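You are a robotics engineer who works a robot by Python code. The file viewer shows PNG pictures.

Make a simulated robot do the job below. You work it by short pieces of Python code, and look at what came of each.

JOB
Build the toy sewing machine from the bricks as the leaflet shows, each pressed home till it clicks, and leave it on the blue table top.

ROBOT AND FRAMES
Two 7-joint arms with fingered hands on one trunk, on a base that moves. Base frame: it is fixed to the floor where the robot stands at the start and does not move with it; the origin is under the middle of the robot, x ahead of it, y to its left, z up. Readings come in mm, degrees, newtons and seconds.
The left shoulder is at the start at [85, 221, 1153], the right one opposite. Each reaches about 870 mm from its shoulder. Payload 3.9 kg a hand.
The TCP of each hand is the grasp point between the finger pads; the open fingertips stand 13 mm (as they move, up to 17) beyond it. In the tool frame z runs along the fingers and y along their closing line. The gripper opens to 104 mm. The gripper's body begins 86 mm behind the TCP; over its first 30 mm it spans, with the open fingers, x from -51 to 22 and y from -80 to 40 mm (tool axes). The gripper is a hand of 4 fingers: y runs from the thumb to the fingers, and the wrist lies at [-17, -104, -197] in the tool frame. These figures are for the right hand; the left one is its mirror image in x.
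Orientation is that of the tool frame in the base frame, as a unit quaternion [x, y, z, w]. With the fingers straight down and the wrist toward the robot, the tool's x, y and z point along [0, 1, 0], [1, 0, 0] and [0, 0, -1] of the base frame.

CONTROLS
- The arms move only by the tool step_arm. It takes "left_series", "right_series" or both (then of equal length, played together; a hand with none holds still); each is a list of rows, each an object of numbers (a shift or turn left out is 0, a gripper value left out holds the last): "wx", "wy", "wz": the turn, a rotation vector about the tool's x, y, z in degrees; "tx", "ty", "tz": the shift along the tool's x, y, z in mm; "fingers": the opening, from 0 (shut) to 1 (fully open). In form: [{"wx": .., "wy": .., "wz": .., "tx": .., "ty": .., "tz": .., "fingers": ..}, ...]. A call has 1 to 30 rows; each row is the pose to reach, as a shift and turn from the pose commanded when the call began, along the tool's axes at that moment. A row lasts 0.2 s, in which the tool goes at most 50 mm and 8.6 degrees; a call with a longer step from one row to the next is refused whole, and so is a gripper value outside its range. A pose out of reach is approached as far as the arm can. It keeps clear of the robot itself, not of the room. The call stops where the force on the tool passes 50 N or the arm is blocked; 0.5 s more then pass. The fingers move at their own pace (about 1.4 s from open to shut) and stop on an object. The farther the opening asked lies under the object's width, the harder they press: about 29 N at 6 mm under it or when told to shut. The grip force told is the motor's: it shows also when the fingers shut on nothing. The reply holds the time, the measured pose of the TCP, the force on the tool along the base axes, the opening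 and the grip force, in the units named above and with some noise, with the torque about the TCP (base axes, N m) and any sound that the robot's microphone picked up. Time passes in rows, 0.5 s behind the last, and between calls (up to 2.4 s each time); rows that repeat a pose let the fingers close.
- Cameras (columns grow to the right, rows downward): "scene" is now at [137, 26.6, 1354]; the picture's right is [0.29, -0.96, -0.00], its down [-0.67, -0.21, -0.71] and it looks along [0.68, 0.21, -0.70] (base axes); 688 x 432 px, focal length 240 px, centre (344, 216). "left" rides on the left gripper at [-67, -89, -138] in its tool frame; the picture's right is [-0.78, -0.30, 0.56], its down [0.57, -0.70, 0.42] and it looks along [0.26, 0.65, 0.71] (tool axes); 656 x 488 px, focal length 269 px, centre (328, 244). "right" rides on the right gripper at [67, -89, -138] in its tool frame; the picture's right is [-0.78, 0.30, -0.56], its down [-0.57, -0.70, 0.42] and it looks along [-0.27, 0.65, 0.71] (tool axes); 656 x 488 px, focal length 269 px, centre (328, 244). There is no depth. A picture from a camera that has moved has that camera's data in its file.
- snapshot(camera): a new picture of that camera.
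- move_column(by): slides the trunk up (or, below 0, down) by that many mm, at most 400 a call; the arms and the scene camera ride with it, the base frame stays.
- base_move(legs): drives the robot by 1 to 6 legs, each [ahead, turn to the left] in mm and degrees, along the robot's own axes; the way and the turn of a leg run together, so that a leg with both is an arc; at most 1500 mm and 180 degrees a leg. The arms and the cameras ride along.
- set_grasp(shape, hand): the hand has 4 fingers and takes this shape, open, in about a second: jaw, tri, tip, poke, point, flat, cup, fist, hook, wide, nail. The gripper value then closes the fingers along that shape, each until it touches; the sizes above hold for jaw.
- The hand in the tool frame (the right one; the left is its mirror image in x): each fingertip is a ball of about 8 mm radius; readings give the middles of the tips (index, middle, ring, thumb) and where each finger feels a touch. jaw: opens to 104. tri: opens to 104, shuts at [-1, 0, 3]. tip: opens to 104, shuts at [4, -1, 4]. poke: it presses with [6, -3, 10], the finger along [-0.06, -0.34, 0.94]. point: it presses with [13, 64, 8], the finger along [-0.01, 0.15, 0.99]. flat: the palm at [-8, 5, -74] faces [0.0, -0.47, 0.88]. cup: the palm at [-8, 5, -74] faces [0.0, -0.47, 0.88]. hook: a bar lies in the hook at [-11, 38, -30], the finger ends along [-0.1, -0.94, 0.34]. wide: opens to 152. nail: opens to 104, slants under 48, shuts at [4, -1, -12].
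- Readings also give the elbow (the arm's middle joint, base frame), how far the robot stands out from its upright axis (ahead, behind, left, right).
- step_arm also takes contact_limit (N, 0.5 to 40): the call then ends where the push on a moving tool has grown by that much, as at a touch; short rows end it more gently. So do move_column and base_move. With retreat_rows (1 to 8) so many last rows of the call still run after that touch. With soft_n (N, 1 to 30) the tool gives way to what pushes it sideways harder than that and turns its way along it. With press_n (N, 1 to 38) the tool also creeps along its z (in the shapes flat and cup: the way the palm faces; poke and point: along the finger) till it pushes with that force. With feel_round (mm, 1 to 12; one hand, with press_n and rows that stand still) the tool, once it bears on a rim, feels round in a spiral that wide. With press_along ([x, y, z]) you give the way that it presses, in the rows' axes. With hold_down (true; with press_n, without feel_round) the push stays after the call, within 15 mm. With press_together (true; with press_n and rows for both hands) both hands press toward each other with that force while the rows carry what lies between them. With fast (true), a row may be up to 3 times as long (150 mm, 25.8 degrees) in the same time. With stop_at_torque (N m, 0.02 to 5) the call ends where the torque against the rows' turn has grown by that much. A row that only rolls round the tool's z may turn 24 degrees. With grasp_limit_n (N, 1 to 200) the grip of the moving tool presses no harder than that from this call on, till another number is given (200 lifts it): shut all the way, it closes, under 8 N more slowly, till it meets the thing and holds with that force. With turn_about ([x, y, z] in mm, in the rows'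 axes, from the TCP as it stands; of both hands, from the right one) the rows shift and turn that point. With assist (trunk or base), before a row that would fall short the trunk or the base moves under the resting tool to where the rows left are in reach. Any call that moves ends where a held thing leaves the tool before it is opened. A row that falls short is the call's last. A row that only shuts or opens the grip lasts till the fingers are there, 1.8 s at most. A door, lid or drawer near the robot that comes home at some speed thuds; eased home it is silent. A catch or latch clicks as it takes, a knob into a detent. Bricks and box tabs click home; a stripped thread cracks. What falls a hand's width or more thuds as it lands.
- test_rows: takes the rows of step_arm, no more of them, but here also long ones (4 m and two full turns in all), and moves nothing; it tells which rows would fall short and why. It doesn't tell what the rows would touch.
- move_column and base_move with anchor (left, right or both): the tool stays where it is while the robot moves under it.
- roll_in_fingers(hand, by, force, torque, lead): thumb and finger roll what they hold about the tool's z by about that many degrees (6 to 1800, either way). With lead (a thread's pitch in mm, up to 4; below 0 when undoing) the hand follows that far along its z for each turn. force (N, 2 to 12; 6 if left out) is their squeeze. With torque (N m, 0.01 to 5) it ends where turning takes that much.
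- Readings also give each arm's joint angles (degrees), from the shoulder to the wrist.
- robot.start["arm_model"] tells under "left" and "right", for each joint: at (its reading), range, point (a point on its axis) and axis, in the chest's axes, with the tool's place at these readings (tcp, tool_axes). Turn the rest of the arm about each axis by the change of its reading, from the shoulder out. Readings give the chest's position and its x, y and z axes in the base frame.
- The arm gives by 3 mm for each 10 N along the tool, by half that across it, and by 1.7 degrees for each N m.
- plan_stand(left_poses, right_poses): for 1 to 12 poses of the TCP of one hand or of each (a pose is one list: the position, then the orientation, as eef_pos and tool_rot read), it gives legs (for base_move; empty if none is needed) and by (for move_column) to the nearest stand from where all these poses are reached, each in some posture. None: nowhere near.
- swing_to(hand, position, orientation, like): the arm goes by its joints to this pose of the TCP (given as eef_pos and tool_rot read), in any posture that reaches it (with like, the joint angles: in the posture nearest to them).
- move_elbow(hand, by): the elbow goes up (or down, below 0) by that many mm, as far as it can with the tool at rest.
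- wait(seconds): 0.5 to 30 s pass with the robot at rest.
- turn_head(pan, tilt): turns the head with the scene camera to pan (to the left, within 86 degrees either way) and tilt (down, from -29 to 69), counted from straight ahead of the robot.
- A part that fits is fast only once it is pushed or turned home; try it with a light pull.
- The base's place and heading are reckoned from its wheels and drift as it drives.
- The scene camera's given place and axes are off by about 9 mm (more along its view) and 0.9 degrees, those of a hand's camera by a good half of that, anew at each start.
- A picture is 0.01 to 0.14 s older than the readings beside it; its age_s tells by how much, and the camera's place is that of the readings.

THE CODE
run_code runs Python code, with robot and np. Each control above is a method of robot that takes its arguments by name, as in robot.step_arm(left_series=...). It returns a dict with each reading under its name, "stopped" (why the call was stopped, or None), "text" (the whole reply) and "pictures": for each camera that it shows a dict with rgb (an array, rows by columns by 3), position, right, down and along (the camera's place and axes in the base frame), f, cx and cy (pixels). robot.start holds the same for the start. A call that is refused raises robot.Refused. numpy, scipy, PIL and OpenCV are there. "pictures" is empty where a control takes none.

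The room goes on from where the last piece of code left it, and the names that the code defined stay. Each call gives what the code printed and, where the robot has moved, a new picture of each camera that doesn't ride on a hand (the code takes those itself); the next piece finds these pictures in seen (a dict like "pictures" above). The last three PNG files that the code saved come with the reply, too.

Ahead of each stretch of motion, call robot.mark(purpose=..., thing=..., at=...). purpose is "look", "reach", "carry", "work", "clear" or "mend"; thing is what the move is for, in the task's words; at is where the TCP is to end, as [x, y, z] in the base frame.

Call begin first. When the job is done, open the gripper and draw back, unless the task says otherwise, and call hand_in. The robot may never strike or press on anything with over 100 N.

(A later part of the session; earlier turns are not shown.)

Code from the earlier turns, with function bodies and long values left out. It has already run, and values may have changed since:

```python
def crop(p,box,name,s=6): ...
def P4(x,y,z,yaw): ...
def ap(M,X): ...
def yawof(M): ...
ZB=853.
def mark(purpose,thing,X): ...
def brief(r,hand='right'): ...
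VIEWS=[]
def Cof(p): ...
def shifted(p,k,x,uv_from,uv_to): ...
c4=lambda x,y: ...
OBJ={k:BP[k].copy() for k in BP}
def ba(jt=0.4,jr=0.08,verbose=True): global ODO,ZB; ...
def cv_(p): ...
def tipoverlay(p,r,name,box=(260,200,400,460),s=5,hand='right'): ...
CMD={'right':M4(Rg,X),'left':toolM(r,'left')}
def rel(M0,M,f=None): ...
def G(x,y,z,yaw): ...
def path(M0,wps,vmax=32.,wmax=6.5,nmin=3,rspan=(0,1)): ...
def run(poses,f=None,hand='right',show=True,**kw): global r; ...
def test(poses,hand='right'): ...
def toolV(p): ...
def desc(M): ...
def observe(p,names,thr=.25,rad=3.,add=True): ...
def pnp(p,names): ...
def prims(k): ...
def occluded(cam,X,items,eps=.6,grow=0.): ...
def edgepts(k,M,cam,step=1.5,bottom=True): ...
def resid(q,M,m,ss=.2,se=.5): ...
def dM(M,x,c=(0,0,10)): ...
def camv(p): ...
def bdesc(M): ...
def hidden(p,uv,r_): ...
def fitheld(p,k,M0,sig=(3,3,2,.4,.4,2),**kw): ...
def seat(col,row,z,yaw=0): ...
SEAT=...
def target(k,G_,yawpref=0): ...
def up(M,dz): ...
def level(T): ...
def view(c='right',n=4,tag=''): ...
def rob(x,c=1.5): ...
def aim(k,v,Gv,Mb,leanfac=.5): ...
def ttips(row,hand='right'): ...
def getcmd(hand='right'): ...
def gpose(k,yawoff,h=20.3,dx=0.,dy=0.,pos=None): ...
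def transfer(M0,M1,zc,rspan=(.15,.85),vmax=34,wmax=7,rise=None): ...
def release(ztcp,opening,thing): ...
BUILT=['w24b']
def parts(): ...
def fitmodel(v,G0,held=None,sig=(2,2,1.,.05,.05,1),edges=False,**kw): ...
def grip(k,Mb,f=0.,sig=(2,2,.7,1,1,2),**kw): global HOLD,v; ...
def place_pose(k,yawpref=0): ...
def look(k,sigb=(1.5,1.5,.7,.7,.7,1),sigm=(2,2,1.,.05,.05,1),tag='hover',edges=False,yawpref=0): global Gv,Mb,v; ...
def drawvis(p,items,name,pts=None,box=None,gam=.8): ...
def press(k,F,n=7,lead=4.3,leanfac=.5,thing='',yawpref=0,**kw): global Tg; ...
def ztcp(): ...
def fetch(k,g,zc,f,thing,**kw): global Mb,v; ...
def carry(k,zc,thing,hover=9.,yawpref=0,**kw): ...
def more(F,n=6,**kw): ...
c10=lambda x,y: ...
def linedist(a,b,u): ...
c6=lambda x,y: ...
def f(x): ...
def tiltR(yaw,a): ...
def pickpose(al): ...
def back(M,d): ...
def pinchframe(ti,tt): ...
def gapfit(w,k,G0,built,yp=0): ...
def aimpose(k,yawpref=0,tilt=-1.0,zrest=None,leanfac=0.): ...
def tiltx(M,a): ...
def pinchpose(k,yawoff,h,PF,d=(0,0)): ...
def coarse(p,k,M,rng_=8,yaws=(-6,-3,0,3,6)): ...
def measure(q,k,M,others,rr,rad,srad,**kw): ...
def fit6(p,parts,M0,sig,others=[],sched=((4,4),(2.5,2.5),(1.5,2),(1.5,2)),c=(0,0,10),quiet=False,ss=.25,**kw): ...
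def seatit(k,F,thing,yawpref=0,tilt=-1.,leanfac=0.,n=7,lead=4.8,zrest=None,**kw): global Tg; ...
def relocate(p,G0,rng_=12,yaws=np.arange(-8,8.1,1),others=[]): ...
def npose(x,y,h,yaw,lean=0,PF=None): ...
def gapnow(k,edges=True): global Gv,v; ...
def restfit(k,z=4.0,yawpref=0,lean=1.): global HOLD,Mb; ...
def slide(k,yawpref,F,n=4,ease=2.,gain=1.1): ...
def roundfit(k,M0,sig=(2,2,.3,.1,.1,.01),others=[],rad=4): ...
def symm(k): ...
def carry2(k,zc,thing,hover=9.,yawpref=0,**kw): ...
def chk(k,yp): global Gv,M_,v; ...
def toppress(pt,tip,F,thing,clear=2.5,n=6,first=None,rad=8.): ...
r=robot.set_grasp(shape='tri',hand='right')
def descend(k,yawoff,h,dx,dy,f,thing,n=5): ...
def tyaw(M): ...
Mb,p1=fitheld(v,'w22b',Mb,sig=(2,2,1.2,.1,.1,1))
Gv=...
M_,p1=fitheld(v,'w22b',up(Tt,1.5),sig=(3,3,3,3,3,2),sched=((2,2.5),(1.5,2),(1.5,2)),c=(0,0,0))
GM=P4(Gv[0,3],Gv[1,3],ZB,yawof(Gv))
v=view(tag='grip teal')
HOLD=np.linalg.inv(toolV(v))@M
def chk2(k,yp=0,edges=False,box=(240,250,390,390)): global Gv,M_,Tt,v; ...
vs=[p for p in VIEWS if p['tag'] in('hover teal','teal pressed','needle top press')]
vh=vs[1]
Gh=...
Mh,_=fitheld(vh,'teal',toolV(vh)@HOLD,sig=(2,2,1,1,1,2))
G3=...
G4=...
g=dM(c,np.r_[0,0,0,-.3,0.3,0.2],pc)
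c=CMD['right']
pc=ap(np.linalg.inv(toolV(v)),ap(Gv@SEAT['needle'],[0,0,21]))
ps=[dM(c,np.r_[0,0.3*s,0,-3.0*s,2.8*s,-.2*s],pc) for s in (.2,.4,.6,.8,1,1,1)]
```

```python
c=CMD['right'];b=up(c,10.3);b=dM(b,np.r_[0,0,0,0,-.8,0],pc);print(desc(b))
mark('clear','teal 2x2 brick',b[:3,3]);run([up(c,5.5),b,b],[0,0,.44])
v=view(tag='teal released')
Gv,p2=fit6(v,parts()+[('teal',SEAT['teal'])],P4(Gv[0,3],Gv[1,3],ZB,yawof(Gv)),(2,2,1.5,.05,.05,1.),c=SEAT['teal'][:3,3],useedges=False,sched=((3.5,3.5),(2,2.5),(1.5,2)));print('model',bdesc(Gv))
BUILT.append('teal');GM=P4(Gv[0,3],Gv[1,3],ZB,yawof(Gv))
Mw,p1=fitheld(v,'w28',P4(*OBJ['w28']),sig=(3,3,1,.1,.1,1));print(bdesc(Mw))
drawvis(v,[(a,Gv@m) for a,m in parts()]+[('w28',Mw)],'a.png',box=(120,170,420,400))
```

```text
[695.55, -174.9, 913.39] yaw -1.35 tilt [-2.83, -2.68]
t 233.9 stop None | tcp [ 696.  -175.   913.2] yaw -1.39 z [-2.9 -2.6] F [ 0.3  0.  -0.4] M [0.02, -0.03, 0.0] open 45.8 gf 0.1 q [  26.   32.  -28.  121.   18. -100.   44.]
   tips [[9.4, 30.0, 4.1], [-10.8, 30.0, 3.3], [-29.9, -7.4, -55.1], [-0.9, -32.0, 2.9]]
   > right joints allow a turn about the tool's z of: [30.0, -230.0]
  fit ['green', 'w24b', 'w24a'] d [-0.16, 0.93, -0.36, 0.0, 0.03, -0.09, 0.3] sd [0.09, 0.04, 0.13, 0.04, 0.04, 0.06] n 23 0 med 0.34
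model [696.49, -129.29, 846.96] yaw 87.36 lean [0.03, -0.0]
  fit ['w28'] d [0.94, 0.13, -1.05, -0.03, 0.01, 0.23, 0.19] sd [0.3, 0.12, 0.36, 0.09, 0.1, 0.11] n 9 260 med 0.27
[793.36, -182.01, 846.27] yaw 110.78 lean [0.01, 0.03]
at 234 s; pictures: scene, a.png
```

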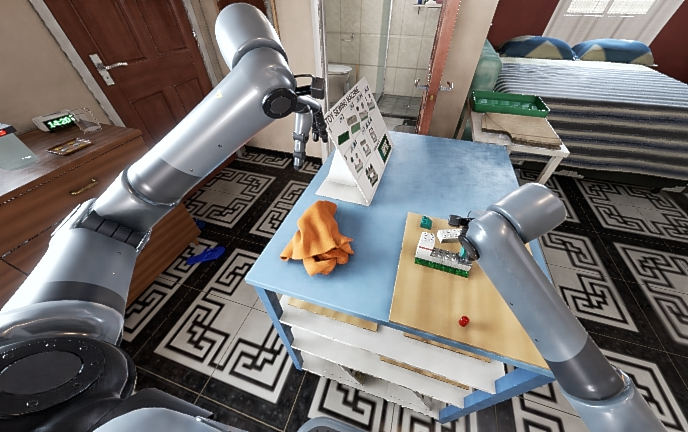

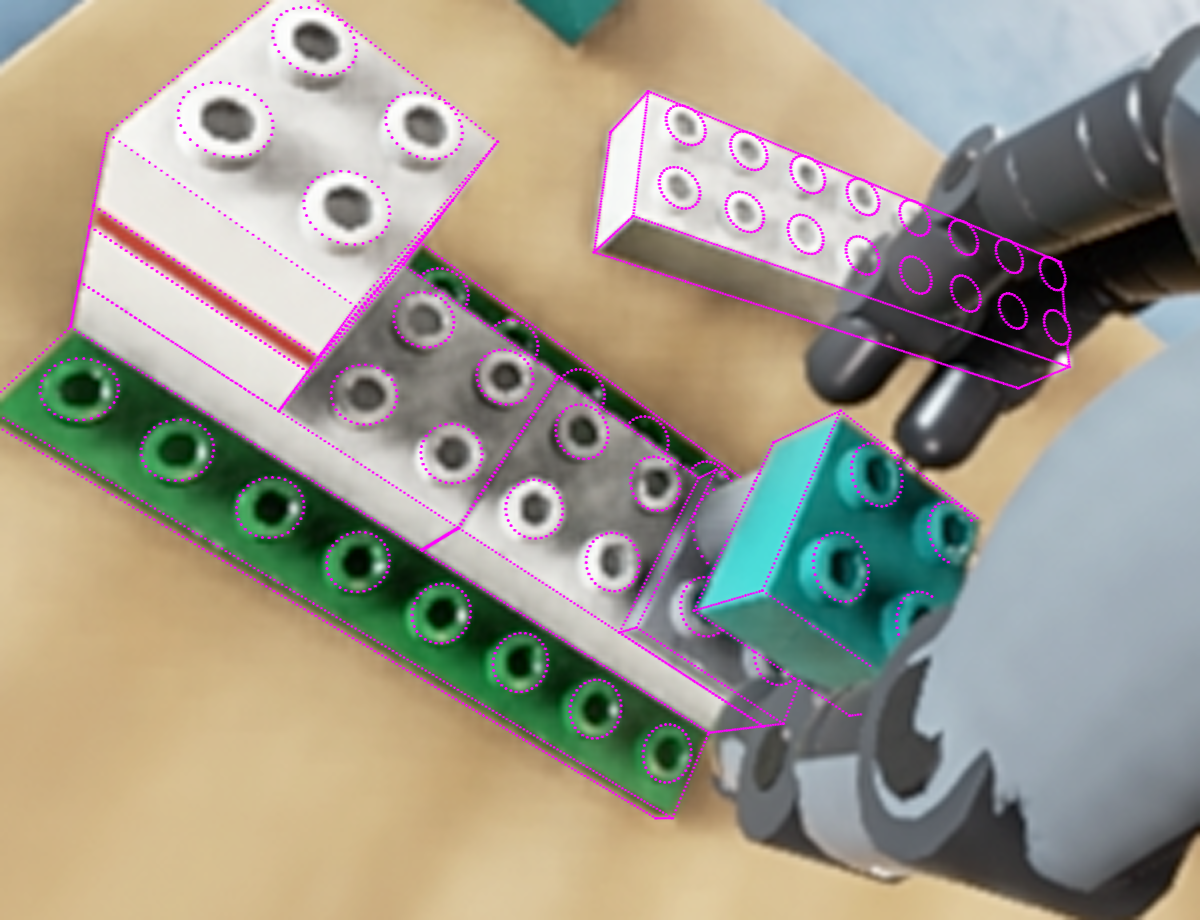

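```python
OBJ['w28']=np.array([793.2,-182.0,ZB,110.75])
g=gpose('w28',-90,h=19.5,dx=0.5,dy=-.5);print(desc(g))
fetch('w28',g,945,.44,'white 2x8 beam',rise=25,rspan=(.25,.85),vmax=28)
```

```text
[792.56, -181.71, 866.82] yaw 20.75 tilt [0.0, 0.0]
10 every row is in reach
t 236.4 stop None | tcp [ 793.4 -182.3  867. ] yaw 20.8 z [-0.2 -0.2] F [0.4 0.6 0.5] M [0.04, 0.01, 0.03] open 45.8 gf 0.2 q [ 32.  31. -24.  98.  34. -76.  16.]
   tips [[9.4, 30.0, 4.1], [-10.8, 30.0, 3.3], [-29.5, -6.9, -54.3], [0.0, -30.8, 2.7]]
   > right joints allow a turn about the tool's z of: [140.0, -100.0]
[791.55, -182.28, 867.13] yaw 20.61 tilt [-0.03, -0.34]
  fit ['w28'] d [-0.57, -0.29, -0.03, -0.1, 0.01, -0.16, 0.3] sd [0.13, 0.05, 0.2, 0.09, 0.09, 0.1] n 10 194 med 0.21
[792.62, -182.31, 847.29] yaw 110.59 lean [0.01, 0.1]
in tool [-0.3, 1.05, 19.83] yaw 0.02 lean [-0.22, -0.1]
at 236 s; pictures: scene, a.png
```

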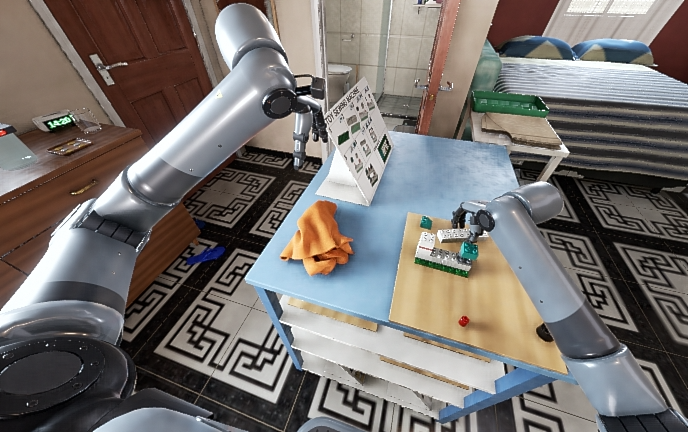

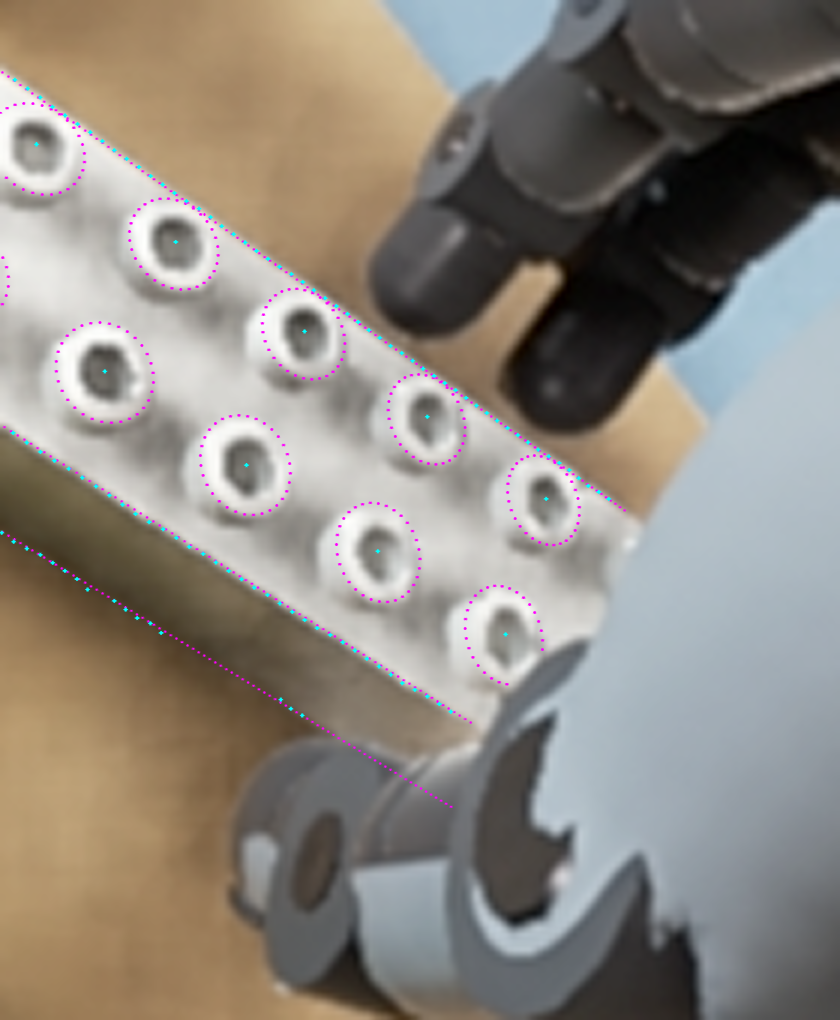

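```python
M,p1=grip('w28',Mb,sig=(2,2,.7,.5,.5,2))
carry('w28',956,'white 2x8 beam',hover=8.,yawpref=0,rise=62,vmax=28)
```

```text
t 237.7 stop None | tcp [ 793.7 -180.3  867.2] yaw 20.69 z [-0.1 -0.3] F [-0.4  0.2  0.8] M [0.01, 0.02, 0.02] open 27.7 gf 28.8 q [ 32.  31. -24.  98.  34. -76.  16.]
   tips [[8.5, 21.5, 4.0], [-10.7, 21.1, 3.7], [-29.2, -7.5, -56.0], [0.6, -22.3, 3.1]]
   > right_touch: [[10.1, 15.1, 4.0], [-11.1, 15.0, 3.4], -, [0.2, -15.4, 3.0]]
   > right joints allow a turn about the tool's z of: [140.0, -100.0]
  fit ['w28'] d [0.08, 0.36, -0.28, -0.89, 0.86, -0.56, 0.43] sd [0.14, 0.07, 0.21, 0.22, 0.25, 0.14] n 10 180 med 0.2
in tool [-0.65, -0.35, 18.57] yaw 0.52 lean [0.35, 1.08]
hover [696.51, -128.76, 944.29] yaw -2.12 tilt [0.0, 0.0]
11 every row is in reach [[793, -182, 876], [793, -182, 891], [793, -182, 909], [793, -182, 927], [783, -176, 946], [762, -165, 956], [743, -154, 956], [724, -144, 956], [704, -133, 955], [697, -129, 952], [697, -129, 944]]
t 240.3 stop None | tcp [ 697.  -129.3  944.2] yaw -2.24 z [-0.2 -0.1] F [ 0.1 -0.1  0.1] M [0.04, -0.02, 0.01] open 23.8 gf 28.8 q [  31.   28.  -31.  121.   16. -103.   49.]
   tips [[9.3, 19.8, 4.1], [-11.6, 20.0, 4.3], [-30.4, -4.7, -63.8], [-0.6, -20.6, 2.2]]
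   > right_touch: [[9.3, 15.8, 3.9], [-10.3, 15.8, 4.3], -, [-1.4, -16.1, 1.5]]
   > right joints allow a turn about the tool's z of: [20.0, -240.0]
[696.43, -129.12, 941.85] yaw -2.18 tilt [-0.12, -0.19] | [696.51, -128.76, 944.29] yaw -2.12 tilt [-0.0, -0.0]
  fit ['w28'] d [0.29, 0.17, 0.16, 0.49, 0.47, -0.0, 0.29] sd [0.16, 0.08, 0.23, 0.21, 0.25, 0.16] n 10 168 med 0.37
  fit ['green', 'w24b', 'w24a'] d [-0.52, -0.15, -0.62, -0.0, 0.0, 0.19, 0.3] sd [0.11, 0.14, 0.37, 0.05, 0.05, 0.1] n 11 0 med 0.26
model [695.96, -129.44, 846.7] yaw 87.54 lean [0.0, 0.0]
brick in seat frame [-0.12, -0.25, 6.34] yaw -0.25 lean [0.08, -1.69]
at 240 s; pictures: scene, a.png
```

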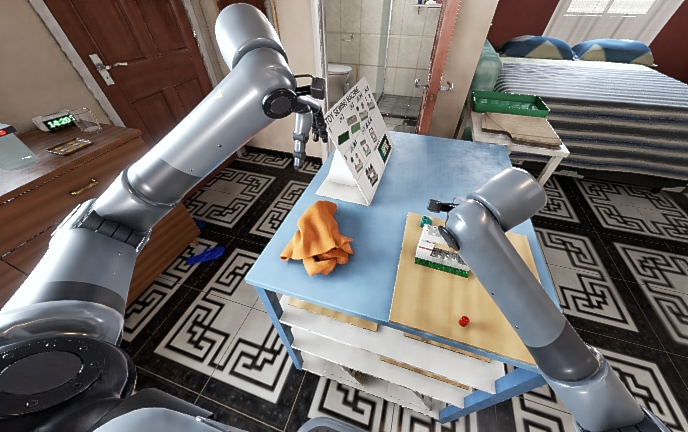

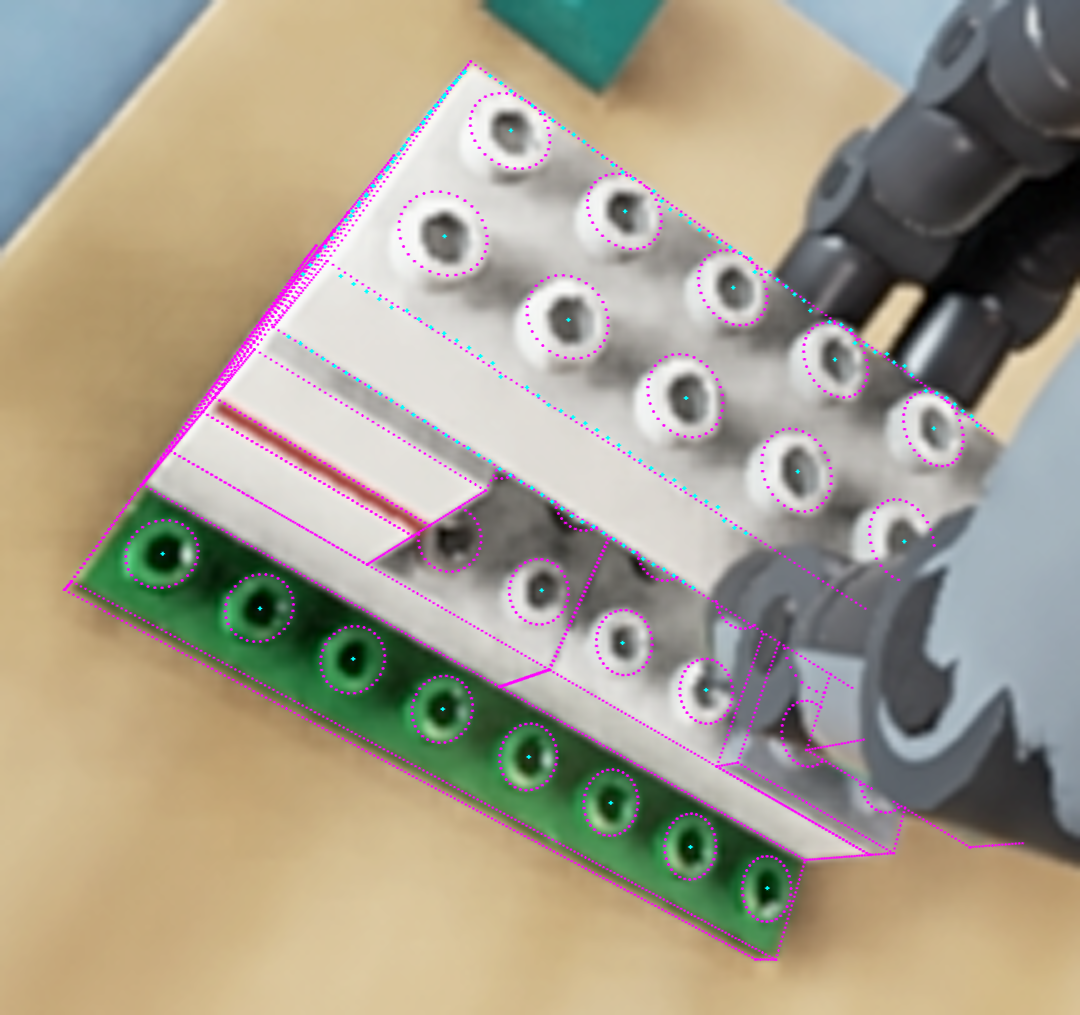

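```python
v=view(n=10,tag='hover w28')
Mb,p1=fitheld(v,'w28',toolV(v)@HOLD,sig=(2,2,2,2,2,1),others=[(a,GM@m) for a,m in parts()])
for ed in (False,True):
    Gx,p2=fit6(v,parts(),GM,(2,2,2,.1,.1,1),others=[('w28',Mb)],c=(0,0,6),useedges=ed,sched=((3,3.5),(2,2.2),(1.5,2)))
    Tt=target('w28',Gx,0);print(bdesc(Gx),'|',bdesc(np.linalg.inv(Tt)@Mb),'world',np.round(Mb[:3,3]-Tt[:3,3],2))
    if not ed: G1=Gx
G2=Gx
drawvis(v,[('w28',Mb)]+[(a,G2@m) for a,m in parts()],'a.png',p2,box=(170,230,330,380))
```

```text
fit ['w28'] d [0.24, 0.19, 0.2, 0.49, 0.62, -0.04, 0.28] sd [0.17, 0.08, 0.24, 0.23, 0.27, 0.16] n 10 168 med 0.38
  fit ['green', 'w24b', 'w24a'] d [-0.51, -0.18, -0.7, -0.01, 0.01, 0.19, 0.3] sd [0.12, 0.15, 0.4, 0.1, 0.1, 0.1] n 11 0 med 0.25
[695.98, -129.47, 846.62] yaw 87.54 lean [0.01, 0.01] | [-0.08, -0.14, 6.47] yaw -0.28 lean [0.08, -1.82] world [ 0.1 -0.1  6.5]
  fit ['green', 'w24b', 'w24a'] d [-0.38, -0.51, -0.93, -0.33, 0.17, -0.1, 0.39] sd [0.06, 0.05, 0.2, 0.06, 0.07, 0.04] n 11 822 med 0.36
[696.09, -129.83, 846.39] yaw 87.26 lean [0.17, 0.33] | [-0.17, 0.17, 6.7] yaw 0.01 lean [-0.24, -1.68] world [-0.2 -0.1  6.7]
at 240 s; pictures: a.png
```

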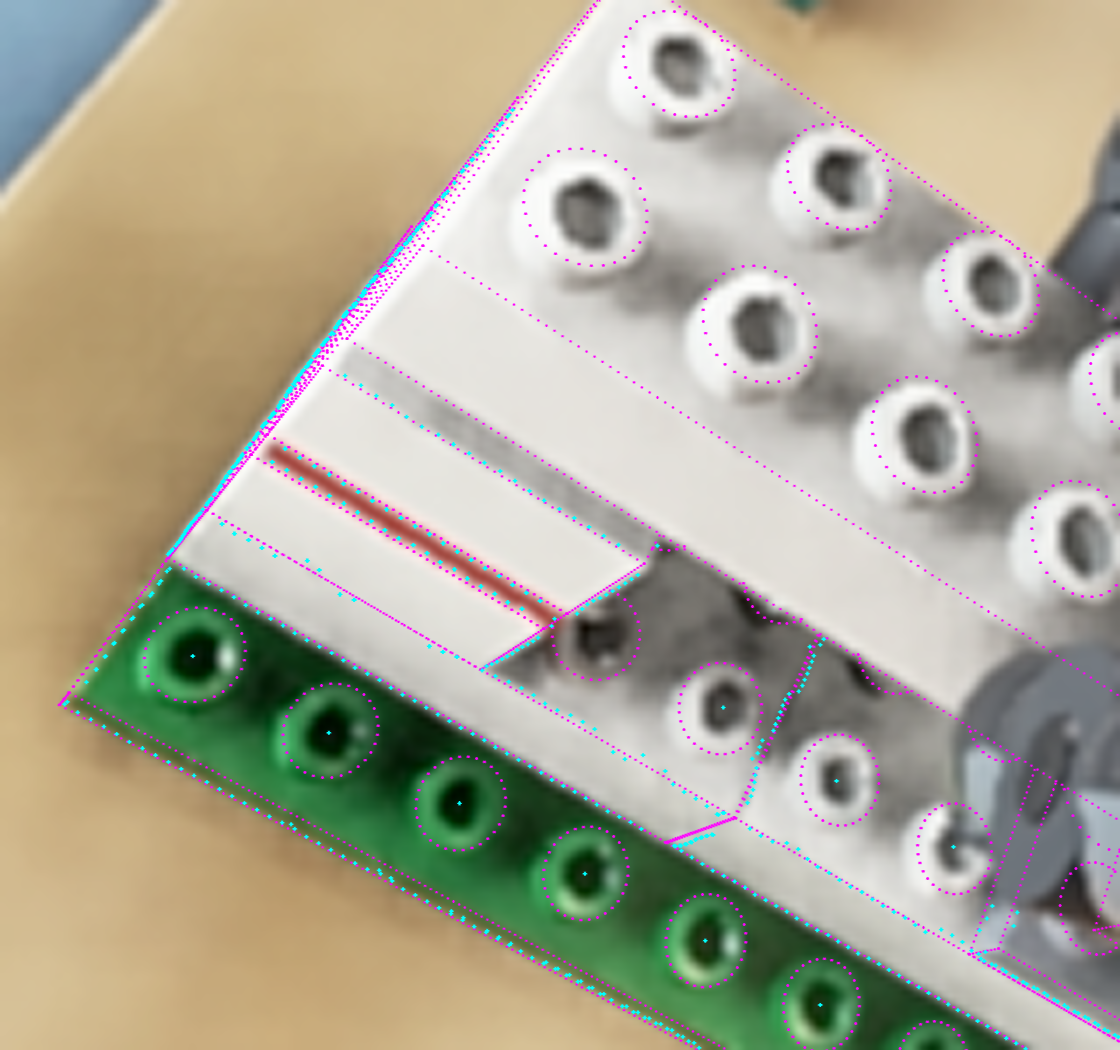

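```python
c=CMD['right'];pc=ap(np.linalg.inv(toolV(v)),Mb[:3,3])
g=dM(c,np.r_[0.05,0.05,-1.6,0,-.5,0.13],pc);print(desc(g));mark('work','white 2x8 beam',g[:3,3]-[0,0,5])
run([g],show=False);Gv=G1
ok=more(18,7);print(ok)
chk2('w28',edges=True,box=(170,230,400,400))
```

```text
[696.4, -128.71, 942.7] yaw -1.99 tilt [0.5, 0.0]
t 242.4 stop None | tcp [ 697.1 -128.5  937.5] yaw -2.15 z [1.2 0.1] F [-1.1 -2.1 17.2] M [-0.03, 0.01, 0.03] open 24.3 gf 30.1 q [  30.   28.  -31.  121.   15. -101.   49.]
   tips [[9.3, 19.8, 4.1], [-11.1, 19.8, 2.8], [-30.3, -4.0, -63.5], [-0.4, -22.3, 1.6]]
   > right_touch: [[8.8, 14.9, 3.6], [-11.3, 15.1, 3.3], -, [0.0, -16.4, 1.7]]
   > right joints allow a turn about the tool's z of: [30.0, -240.0]
cmd [697.1, -129.01, 927.74] yaw -1.99 tilt [0.5, -0.0]
False
[697.13, -129.41, 936.0] yaw -2.23 tilt [1.15, -0.04]
  fit ['green', 'w24b', 'w24a'] d [1.55, -0.29, -1.52, -0.15, 0.04, 0.04, 0.43] sd [0.08, 0.05, 0.18, 0.04, 0.05, 0.04] n 10 736 med 0.31
model [697.48, -129.94, 845.8] yaw 87.58 lean [0.04, 0.15]
  fit ['w28'] d [-0.82, 0.17, 1.51, -0.3, 0.49, -1.05, 0.3] sd [0.2, 0.1, 0.24, 0.22, 0.27, 0.16] n 10 183 med 0.45
in seat [0.12, 0.83, 3.01] yaw -1.05 lean [0.32, -0.48] world off [-0.8  0.2  3. ] in tool [-0.21, -0.75, 16.78] yaw 1.23 lean [0.47, 1.66]
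at 242 s; pictures: scene, a.png
```

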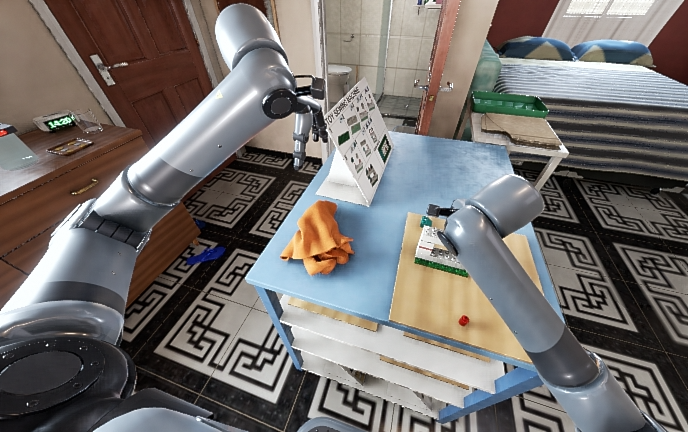

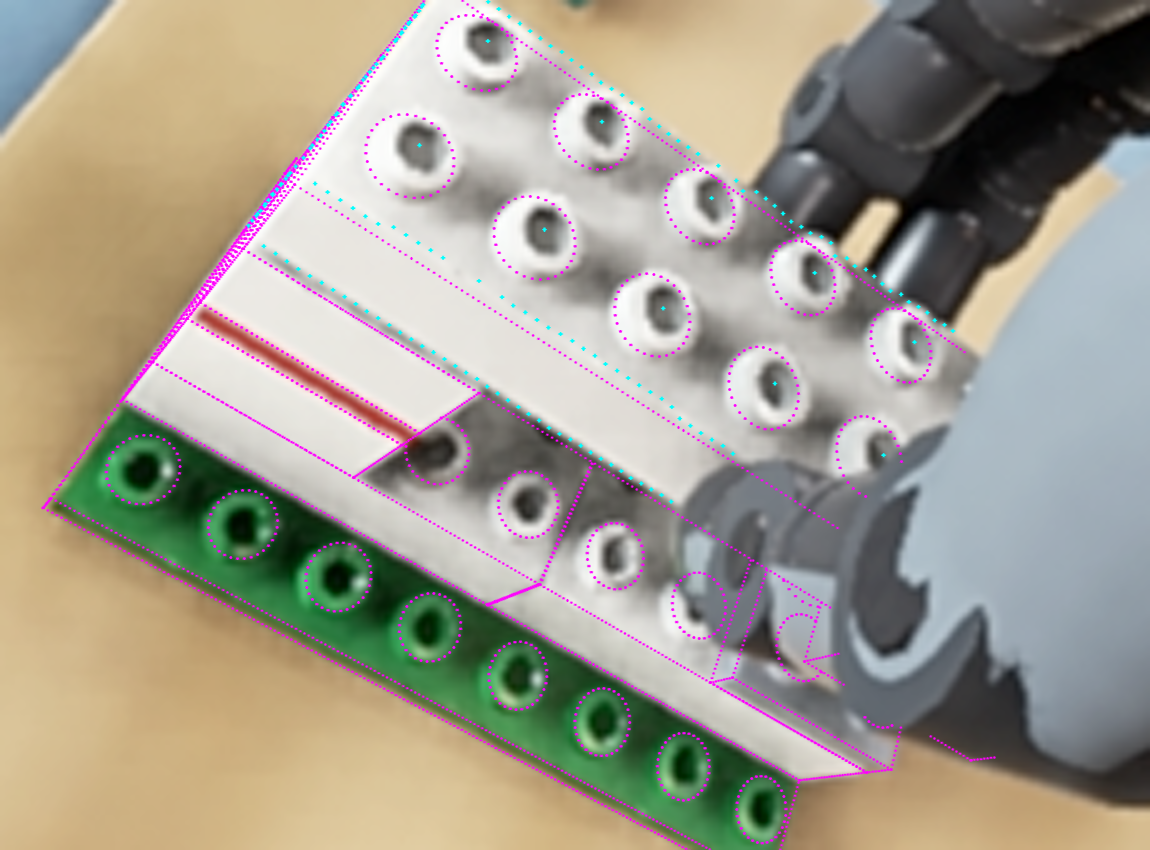

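```python
v=view(n=10,tag='w28 pressed')
def beamfit(M0,G0):
    global Mb,Gv,Tt
    out=[]
    for eb in (False,True):
        M,p1=fitheld(v,'w28',M0,sig=(2,2,2,1,1,2),sched=((2,2),(1.5,1.5),(1.2,1.5)),c=(0,0,0),useedges=eb,bottom=False)
        for ed in (False,True):
            Gx,p2=fit6(v,parts(),G0,(2,2,2,.1,.1,1),others=[('w28',M)],c=(0,0,6),useedges=ed,quiet=True,sched=((2.5,3),(2,2.2),(1.5,2)))
            Tt=target('w28',Gx,0);D=np.linalg.inv(Tt)@M
            print(eb,ed,bdesc(Gx),'|',bdesc(D),'col end',np.round(ap(M,ap(np.linalg.inv(Tt),ap(Gx@SEAT['w28'],[48,0,0])))-ap(Gx@SEAT['w28'],[48,0,0]),1),'needle end',np.round(ap(M,ap(np.linalg.inv(Tt),ap(Gx@SEAT['w28'],[-48,0,0])))-ap(Gx@SEAT['w28'],[-48,0,0]),1))
            out.append((M,Gx,p1))
    return out
o=beamfit(M_,P4(Gv[0,3],Gv[1,3],Gv[2,3],yawof(Gv)))
drawvis(v,[('w28',o[0][0])]+[(a,o[0][1]@m) for a,m in parts()],'a.png',o[0][2],box=(200,225,380,370))
from PIL import Image
im=v['rgb'][225:370,200:380].astype(float);im=np.clip((im-150)*2.6,0,255).astype(np.uint8);Image.fromarray(im).resize((1260,1015),Image.BICUBIC).save('b.png')
```

```text
fit ['w28'] d [0.26, -0.01, -0.07, 0.32, -0.53, 0.61, 0.3] sd [0.31, 0.24, 0.28, 0.38, 0.51, 0.25] n 10 0 med 0.2
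False False [697.17, -129.56, 846.34] yaw 87.86 lean [0.0, 0.02] | [-0.07, 0.2, 2.4] yaw -0.72 lean [0.11, 0.01] col end [ 0.4 -0.1  2.3] needle end [-0.8 -0.   2.5]
False True [697.51, -130.09, 845.58] yaw 87.50 lean [0.12, 0.37] | [-0.03, 0.7, 3.17] yaw -0.36 lean [-0.25, 0.12] col end [-0.4  0.   3.4] needle end [-1.  0.  3.]
  fit ['w28'] d [-0.29, -0.21, 0.1, -0.34, 0.63, -0.1, 0.44] sd [0.22, 0.12, 0.23, 0.25, 0.3, 0.18] n 10 117 med 0.34
True False [697.17, -129.56, 846.34] yaw 87.86 lean [0.0, 0.02] | [-0.29, 0.75, 2.58] yaw -1.43 lean [0.81, -1.13] col end [ 0.4 -0.3  1.9] needle end [-2.  -0.2  3.3]
True True [697.52, -130.09, 845.57] yaw 87.50 lean [0.13, 0.37] | [-0.26, 1.25, 3.34] yaw -1.07 lean [0.46, -1.02] col end [-0.4 -0.2  2.9] needle end [-2.1 -0.1  3.7]
at 242 s; pictures: a.png, b.png
```

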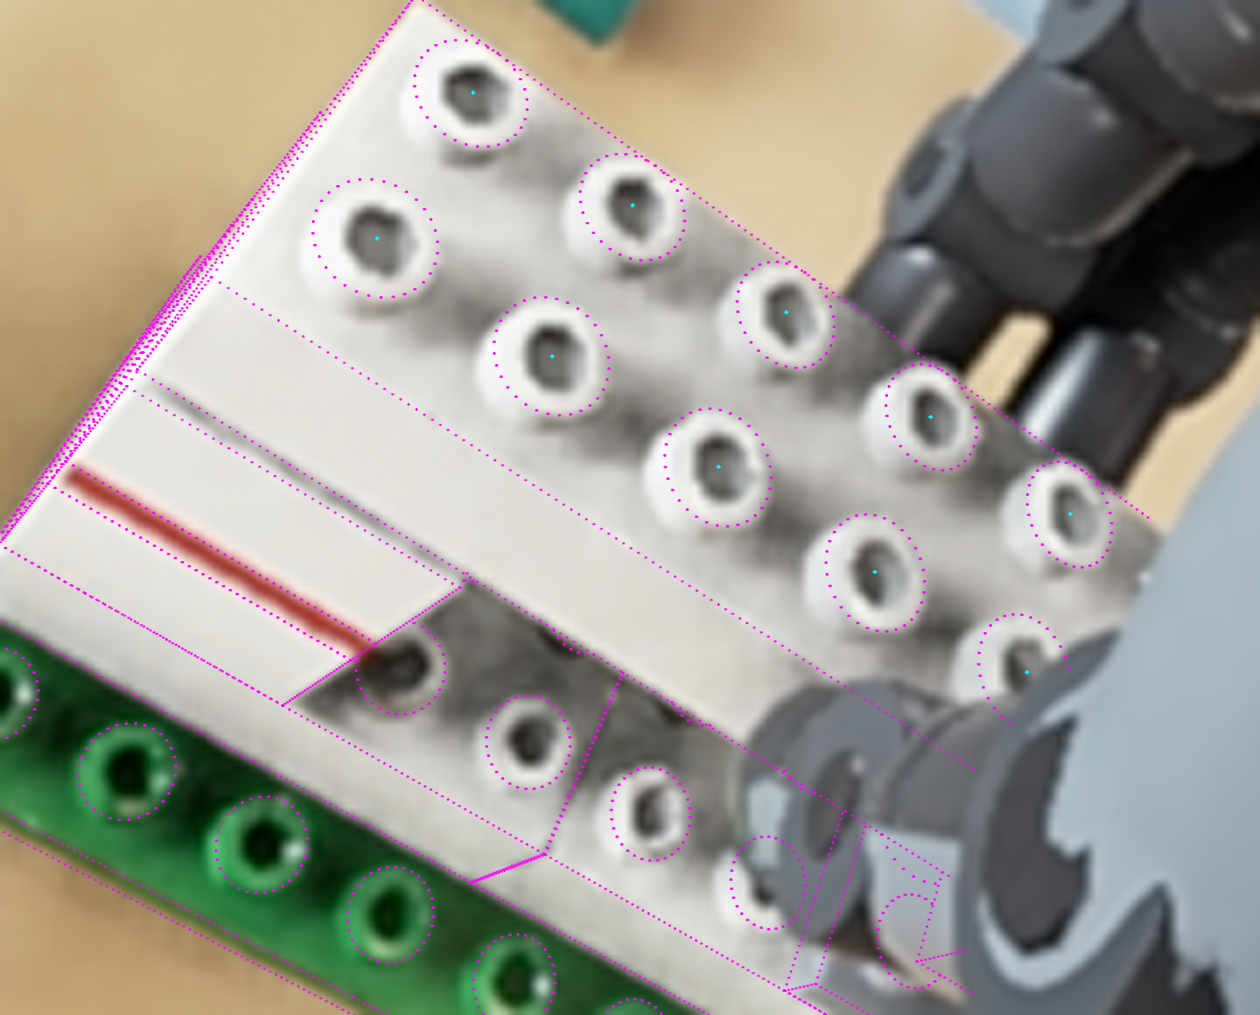

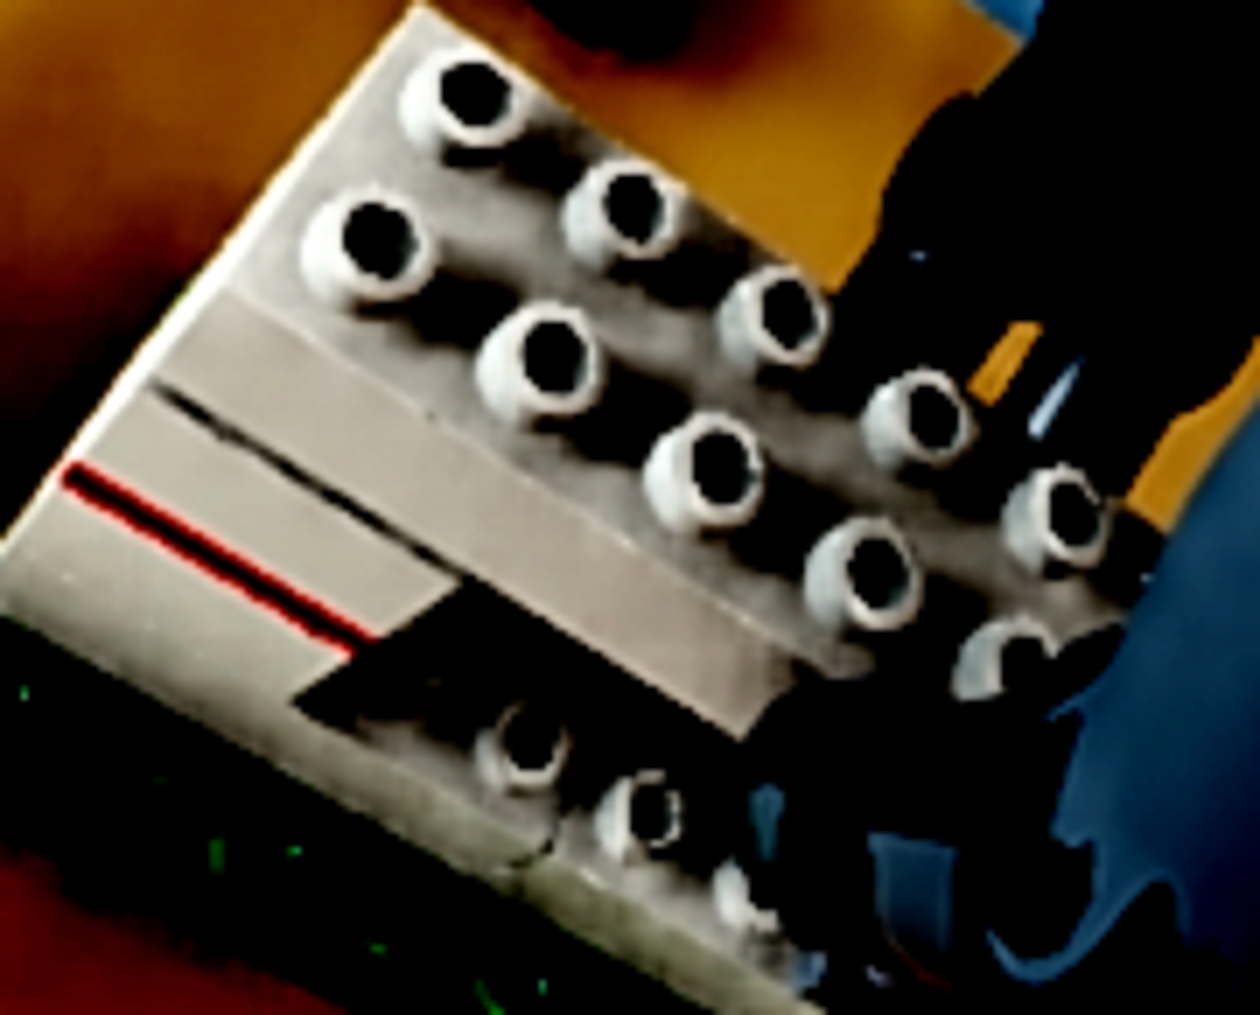

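```python
Gv=o[0][1];c=CMD['right'];pc=ap(np.linalg.inv(toolV(v)),ap(Gv@SEAT['w28'],[40,0,3]))
ps=[dM(c,np.r_[0,0,0,0,.5*s,.8*s],pc) for s in (.5,1,1,1,1,1,1)]
run(ps,press_n=28,press_along=(c[:3,:3].T@[0,0,-1.]).round(4).tolist());CMD['right']=getcmd();print(desc(CMD['right']),'click' in r['text'])
v=view(n=8,tag='w28 pressed');o=beamfit(o[0][0],P4(Gv[0,3],Gv[1,3],Gv[2,3],yawof(Gv)))
drawvis(v,[('w28',o[0][0])]+[(a,o[0][1]@m) for a,m in parts()],'a.png',o[0][2],box=(200,225,380,370))
```

```text
t 244.0 stop None | tcp [ 696.4 -128.9  933.6] yaw -1.42 z [1.2 0.5] F [-0.9 -3.3 26.8] M [-0.03, -0.01, -0.07] open 25.2 gf 29.2 q [  29.   28.  -31.  121.   15. -100.   49.]
   tips [[8.7, 20.0, 3.1], [-11.0, 18.6, 2.6], [-30.3, -4.0, -63.5], [-0.4, -22.3, 1.6]]
   > right_touch: [[9.4, 14.1, 2.8], [-11.0, 14.9, 1.8], -, [0.1, -16.7, 1.2]]
   > right joints allow a turn about the tool's z of: [30.0, -240.0]
[697.66, -129.12, 917.51] yaw -1.21 tilt [0.02, -0.0] False
  fit ['w28'] d [0.0, 0.0, 0.0, 0.0, 0.0, 0.0, 0.3] sd [2.0, 2.0, 2.0, 1.0, 1.0, 2.0] n 0 0 med 0.0
False False [696.01, -128.42, 847.92] yaw 87.76 lean [0.01, 0.01] | [-1.16, -0.99, 0.82] yaw -0.63 lean [0.12, 0.02] col end [ 1.5 -1.2  0.7] needle end [ 0.4 -1.2  0.9]
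False True [696.25, -128.76, 847.51] yaw 87.56 lean [0.19, 0.26] | [-1.14, -0.53, 1.23] yaw -0.43 lean [-0.13, 0.18] col end [ 0.8 -1.2  1.3] needle end [ 0.1 -1.1  1.1]
  fit ['w28'] d [-0.93, 0.98, -1.11, -0.37, 0.9, 0.01, 0.47] sd [0.22, 0.12, 0.23, 0.24, 0.3, 0.17] n 10 115 med 0.36
True False [696.01, -128.42, 847.92] yaw 87.76 lean [0.01, 0.01] | [-0.21, -0.03, -0.29] yaw -0.61 lean [0.52, -0.87] col end [ 0.5 -0.2 -0.7] needle end [-0.5 -0.2  0.2]
True True [696.25, -128.76, 847.53] yaw 87.56 lean [0.19, 0.25] | [-0.2, 0.43, 0.1] yaw -0.41 lean [0.27, -0.7] col end [-0.1 -0.2 -0.1] needle end [-0.8 -0.2  0.3]
at 244 s; pictures: scene, a.png
```

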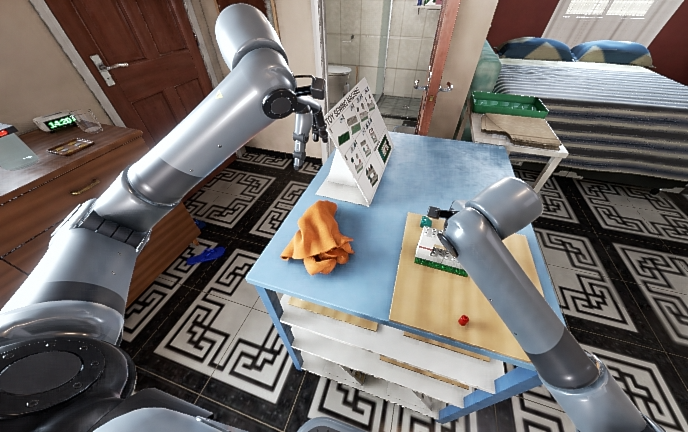

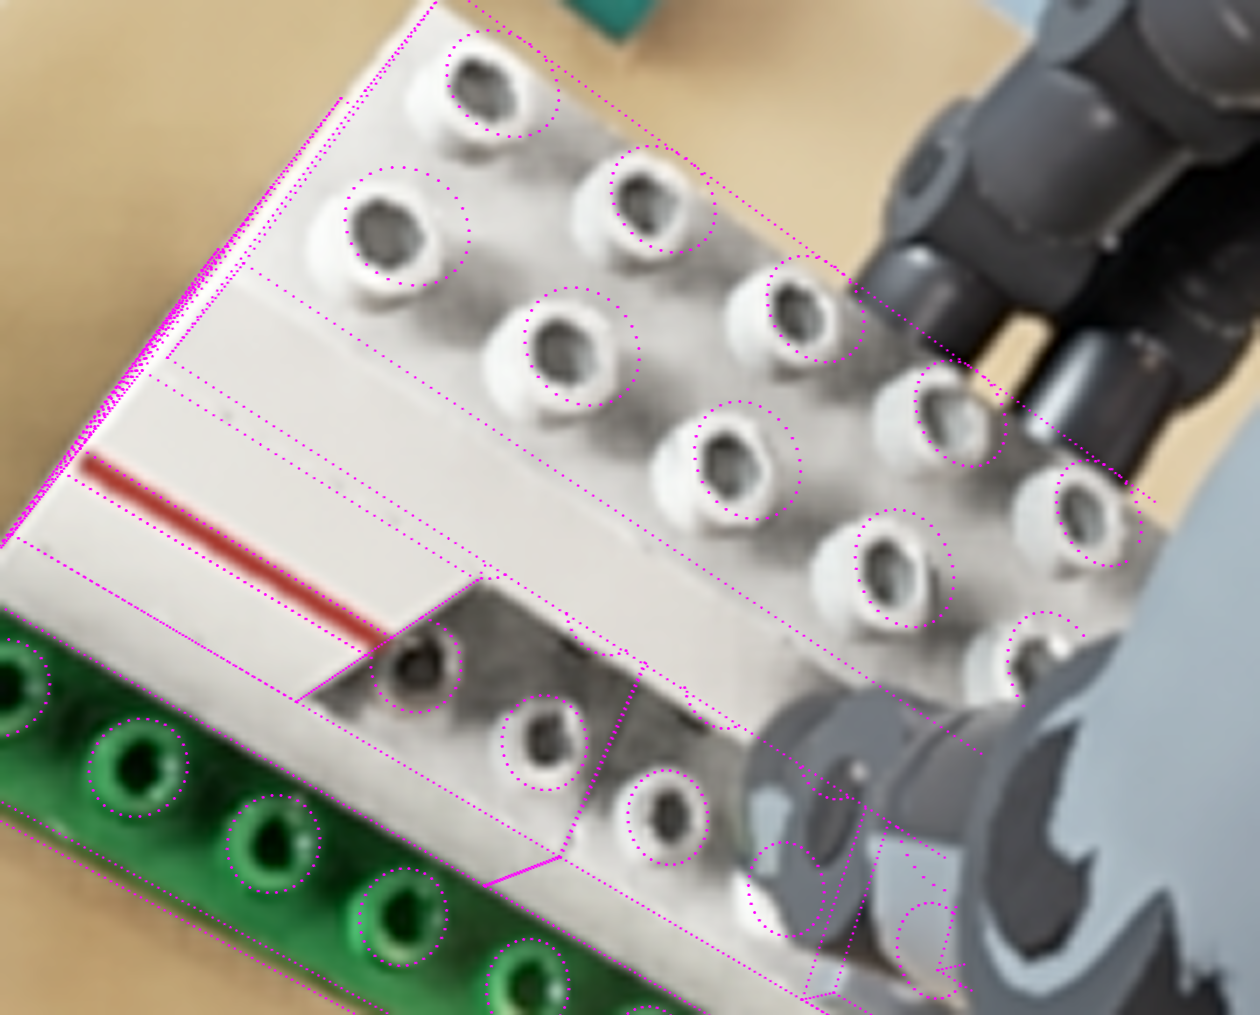

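```python
print(r['text'][-400:])
for x in v['rs']: print([l for l in x['text'].split('\n') if 'heard' in l or l.startswith('t:') or 'right_wrist_force' in l])
Gv=o[0][1];o=beamfit(target('w28',Gv,0),P4(Gv[0,3],Gv[1,3],Gv[2,3],yawof(Gv)))
im=v['rgb'][225:400,200:420].astype(float);im=np.clip((im-150)*2.6,0,255).astype(np.uint8);Image.fromarray(im).resize((1100,875),Image.BICUBIC).save('b.png')
s=view('scene',n=4);crop(s,(400,195,500,290),'a.png',10)
```

```text
-99.5, 48.7]
right_elbow: [472.6, -221.3, 934.0]
right joints allow a turn about the tool's z of: [30.0, -240.0]
trunk travel left (down, up): [-599.0, 341.0]
robot x, y, heading: [141.0, 20.7, 17.2]
stands out: [638.0, 235.0, 519.0, 404.0]
chest position: [136.9, 20.1, 1146.1]
chest axes: [[0.9537, 0.3009, 0.0032], [-0.3009, 0.9537, -0.0003], [-0.0031, -0.0007, 1.0]]
head pan, tilt: [17.1, 44.6]
[]
[]
[]
[]
[]
[]
[]
[]
  fit ['w28'] d [0.36, -0.0, -0.35, -0.0, 0.04, -0.24, 0.3] sd [0.31, 0.23, 0.29, 0.38, 0.51, 0.25] n 10 0 med 0.17
False False [695.97, -128.37, 848.05] yaw 87.77 lean [0.01, -0.0] | [-0.03, -0.4, -0.48] yaw -0.25 lean [0.01, -0.04] col end [ 0.6 -0.1 -0.5] needle end [ 0.2 -0.  -0.5]
False True [696.26, -128.76, 847.56] yaw 87.54 lean [0.17, 0.26] | [0.03, 0.08, 0.02] yaw -0.02 lean [-0.25, 0.11] col end [-0.1  0.   0.2] needle end [-0.1  0.  -0.2]
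  fit ['w28'] d [-0.14, -0.14, -0.17, -0.46, 1.03, -0.67, 0.52] sd [0.21, 0.11, 0.23, 0.24, 0.3, 0.18] n 10 123 med 0.37
True False [695.97, -128.37, 848.05] yaw 87.77 lean [0.01, -0.0] | [-0.18, 0.09, -0.3] yaw -0.67 lean [0.5, -1.02] col end [ 0.5 -0.2 -0.7] needle end [-0.7 -0.2  0.1]
True True [696.25, -128.76, 847.55] yaw 87.55 lean [0.17, 0.26] | [-0.13, 0.58, 0.19] yaw -0.45 lean [0.24, -0.86] col end [-0.2 -0.1 -0. ] needle end [-1.  -0.1  0.4]
at 244 s; pictures: b.png, a.png
```

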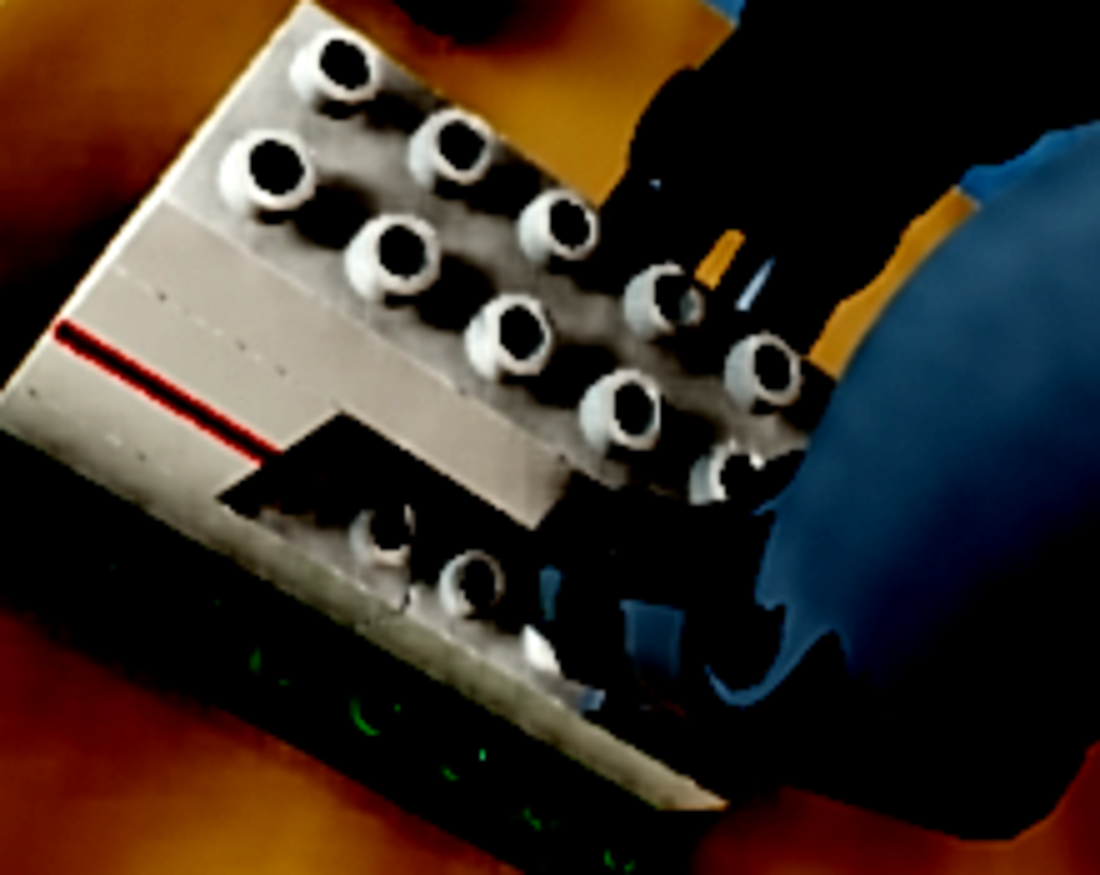

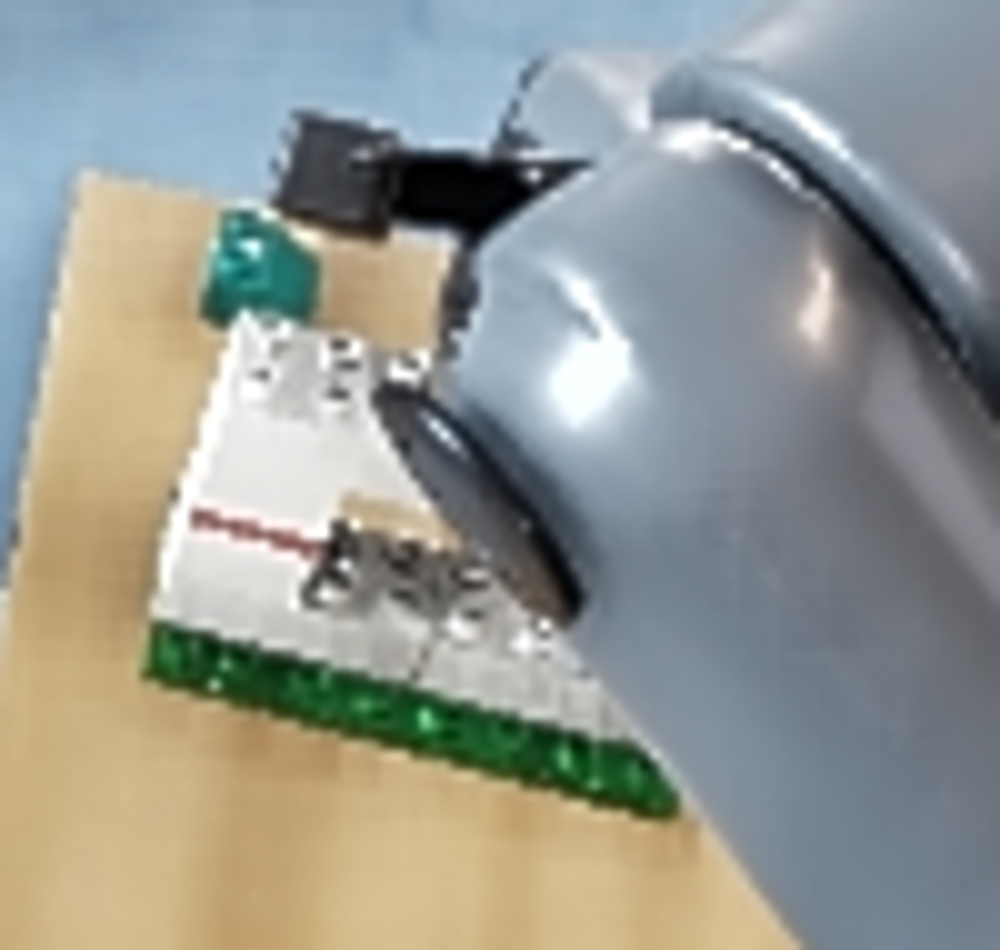

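```python
r=robot.wait(seconds=0.5);brief(r)
```

```text
t 244.5 stop None | tcp [ 696.5 -128.9  933.5] yaw -1.42 z [1.1 0.2] F [-1.  -1.8 26. ] M [-0.03, -0.0, -0.09] open 25.4 gf 28.9 q [  29.   28.  -31.  121.   15. -100.   49.]
   tips [[8.7, 20.0, 3.1], [-11.4, 18.7, 2.1], [-30.3, -4.0, -63.5], [-0.4, -22.3, 1.6]]
   > right_touch: [[9.2, 15.1, 2.7], [-10.8, 14.7, 1.6], -, [-1.5, -16.6, 2.2]]
at 245 s; pictures: scene
```

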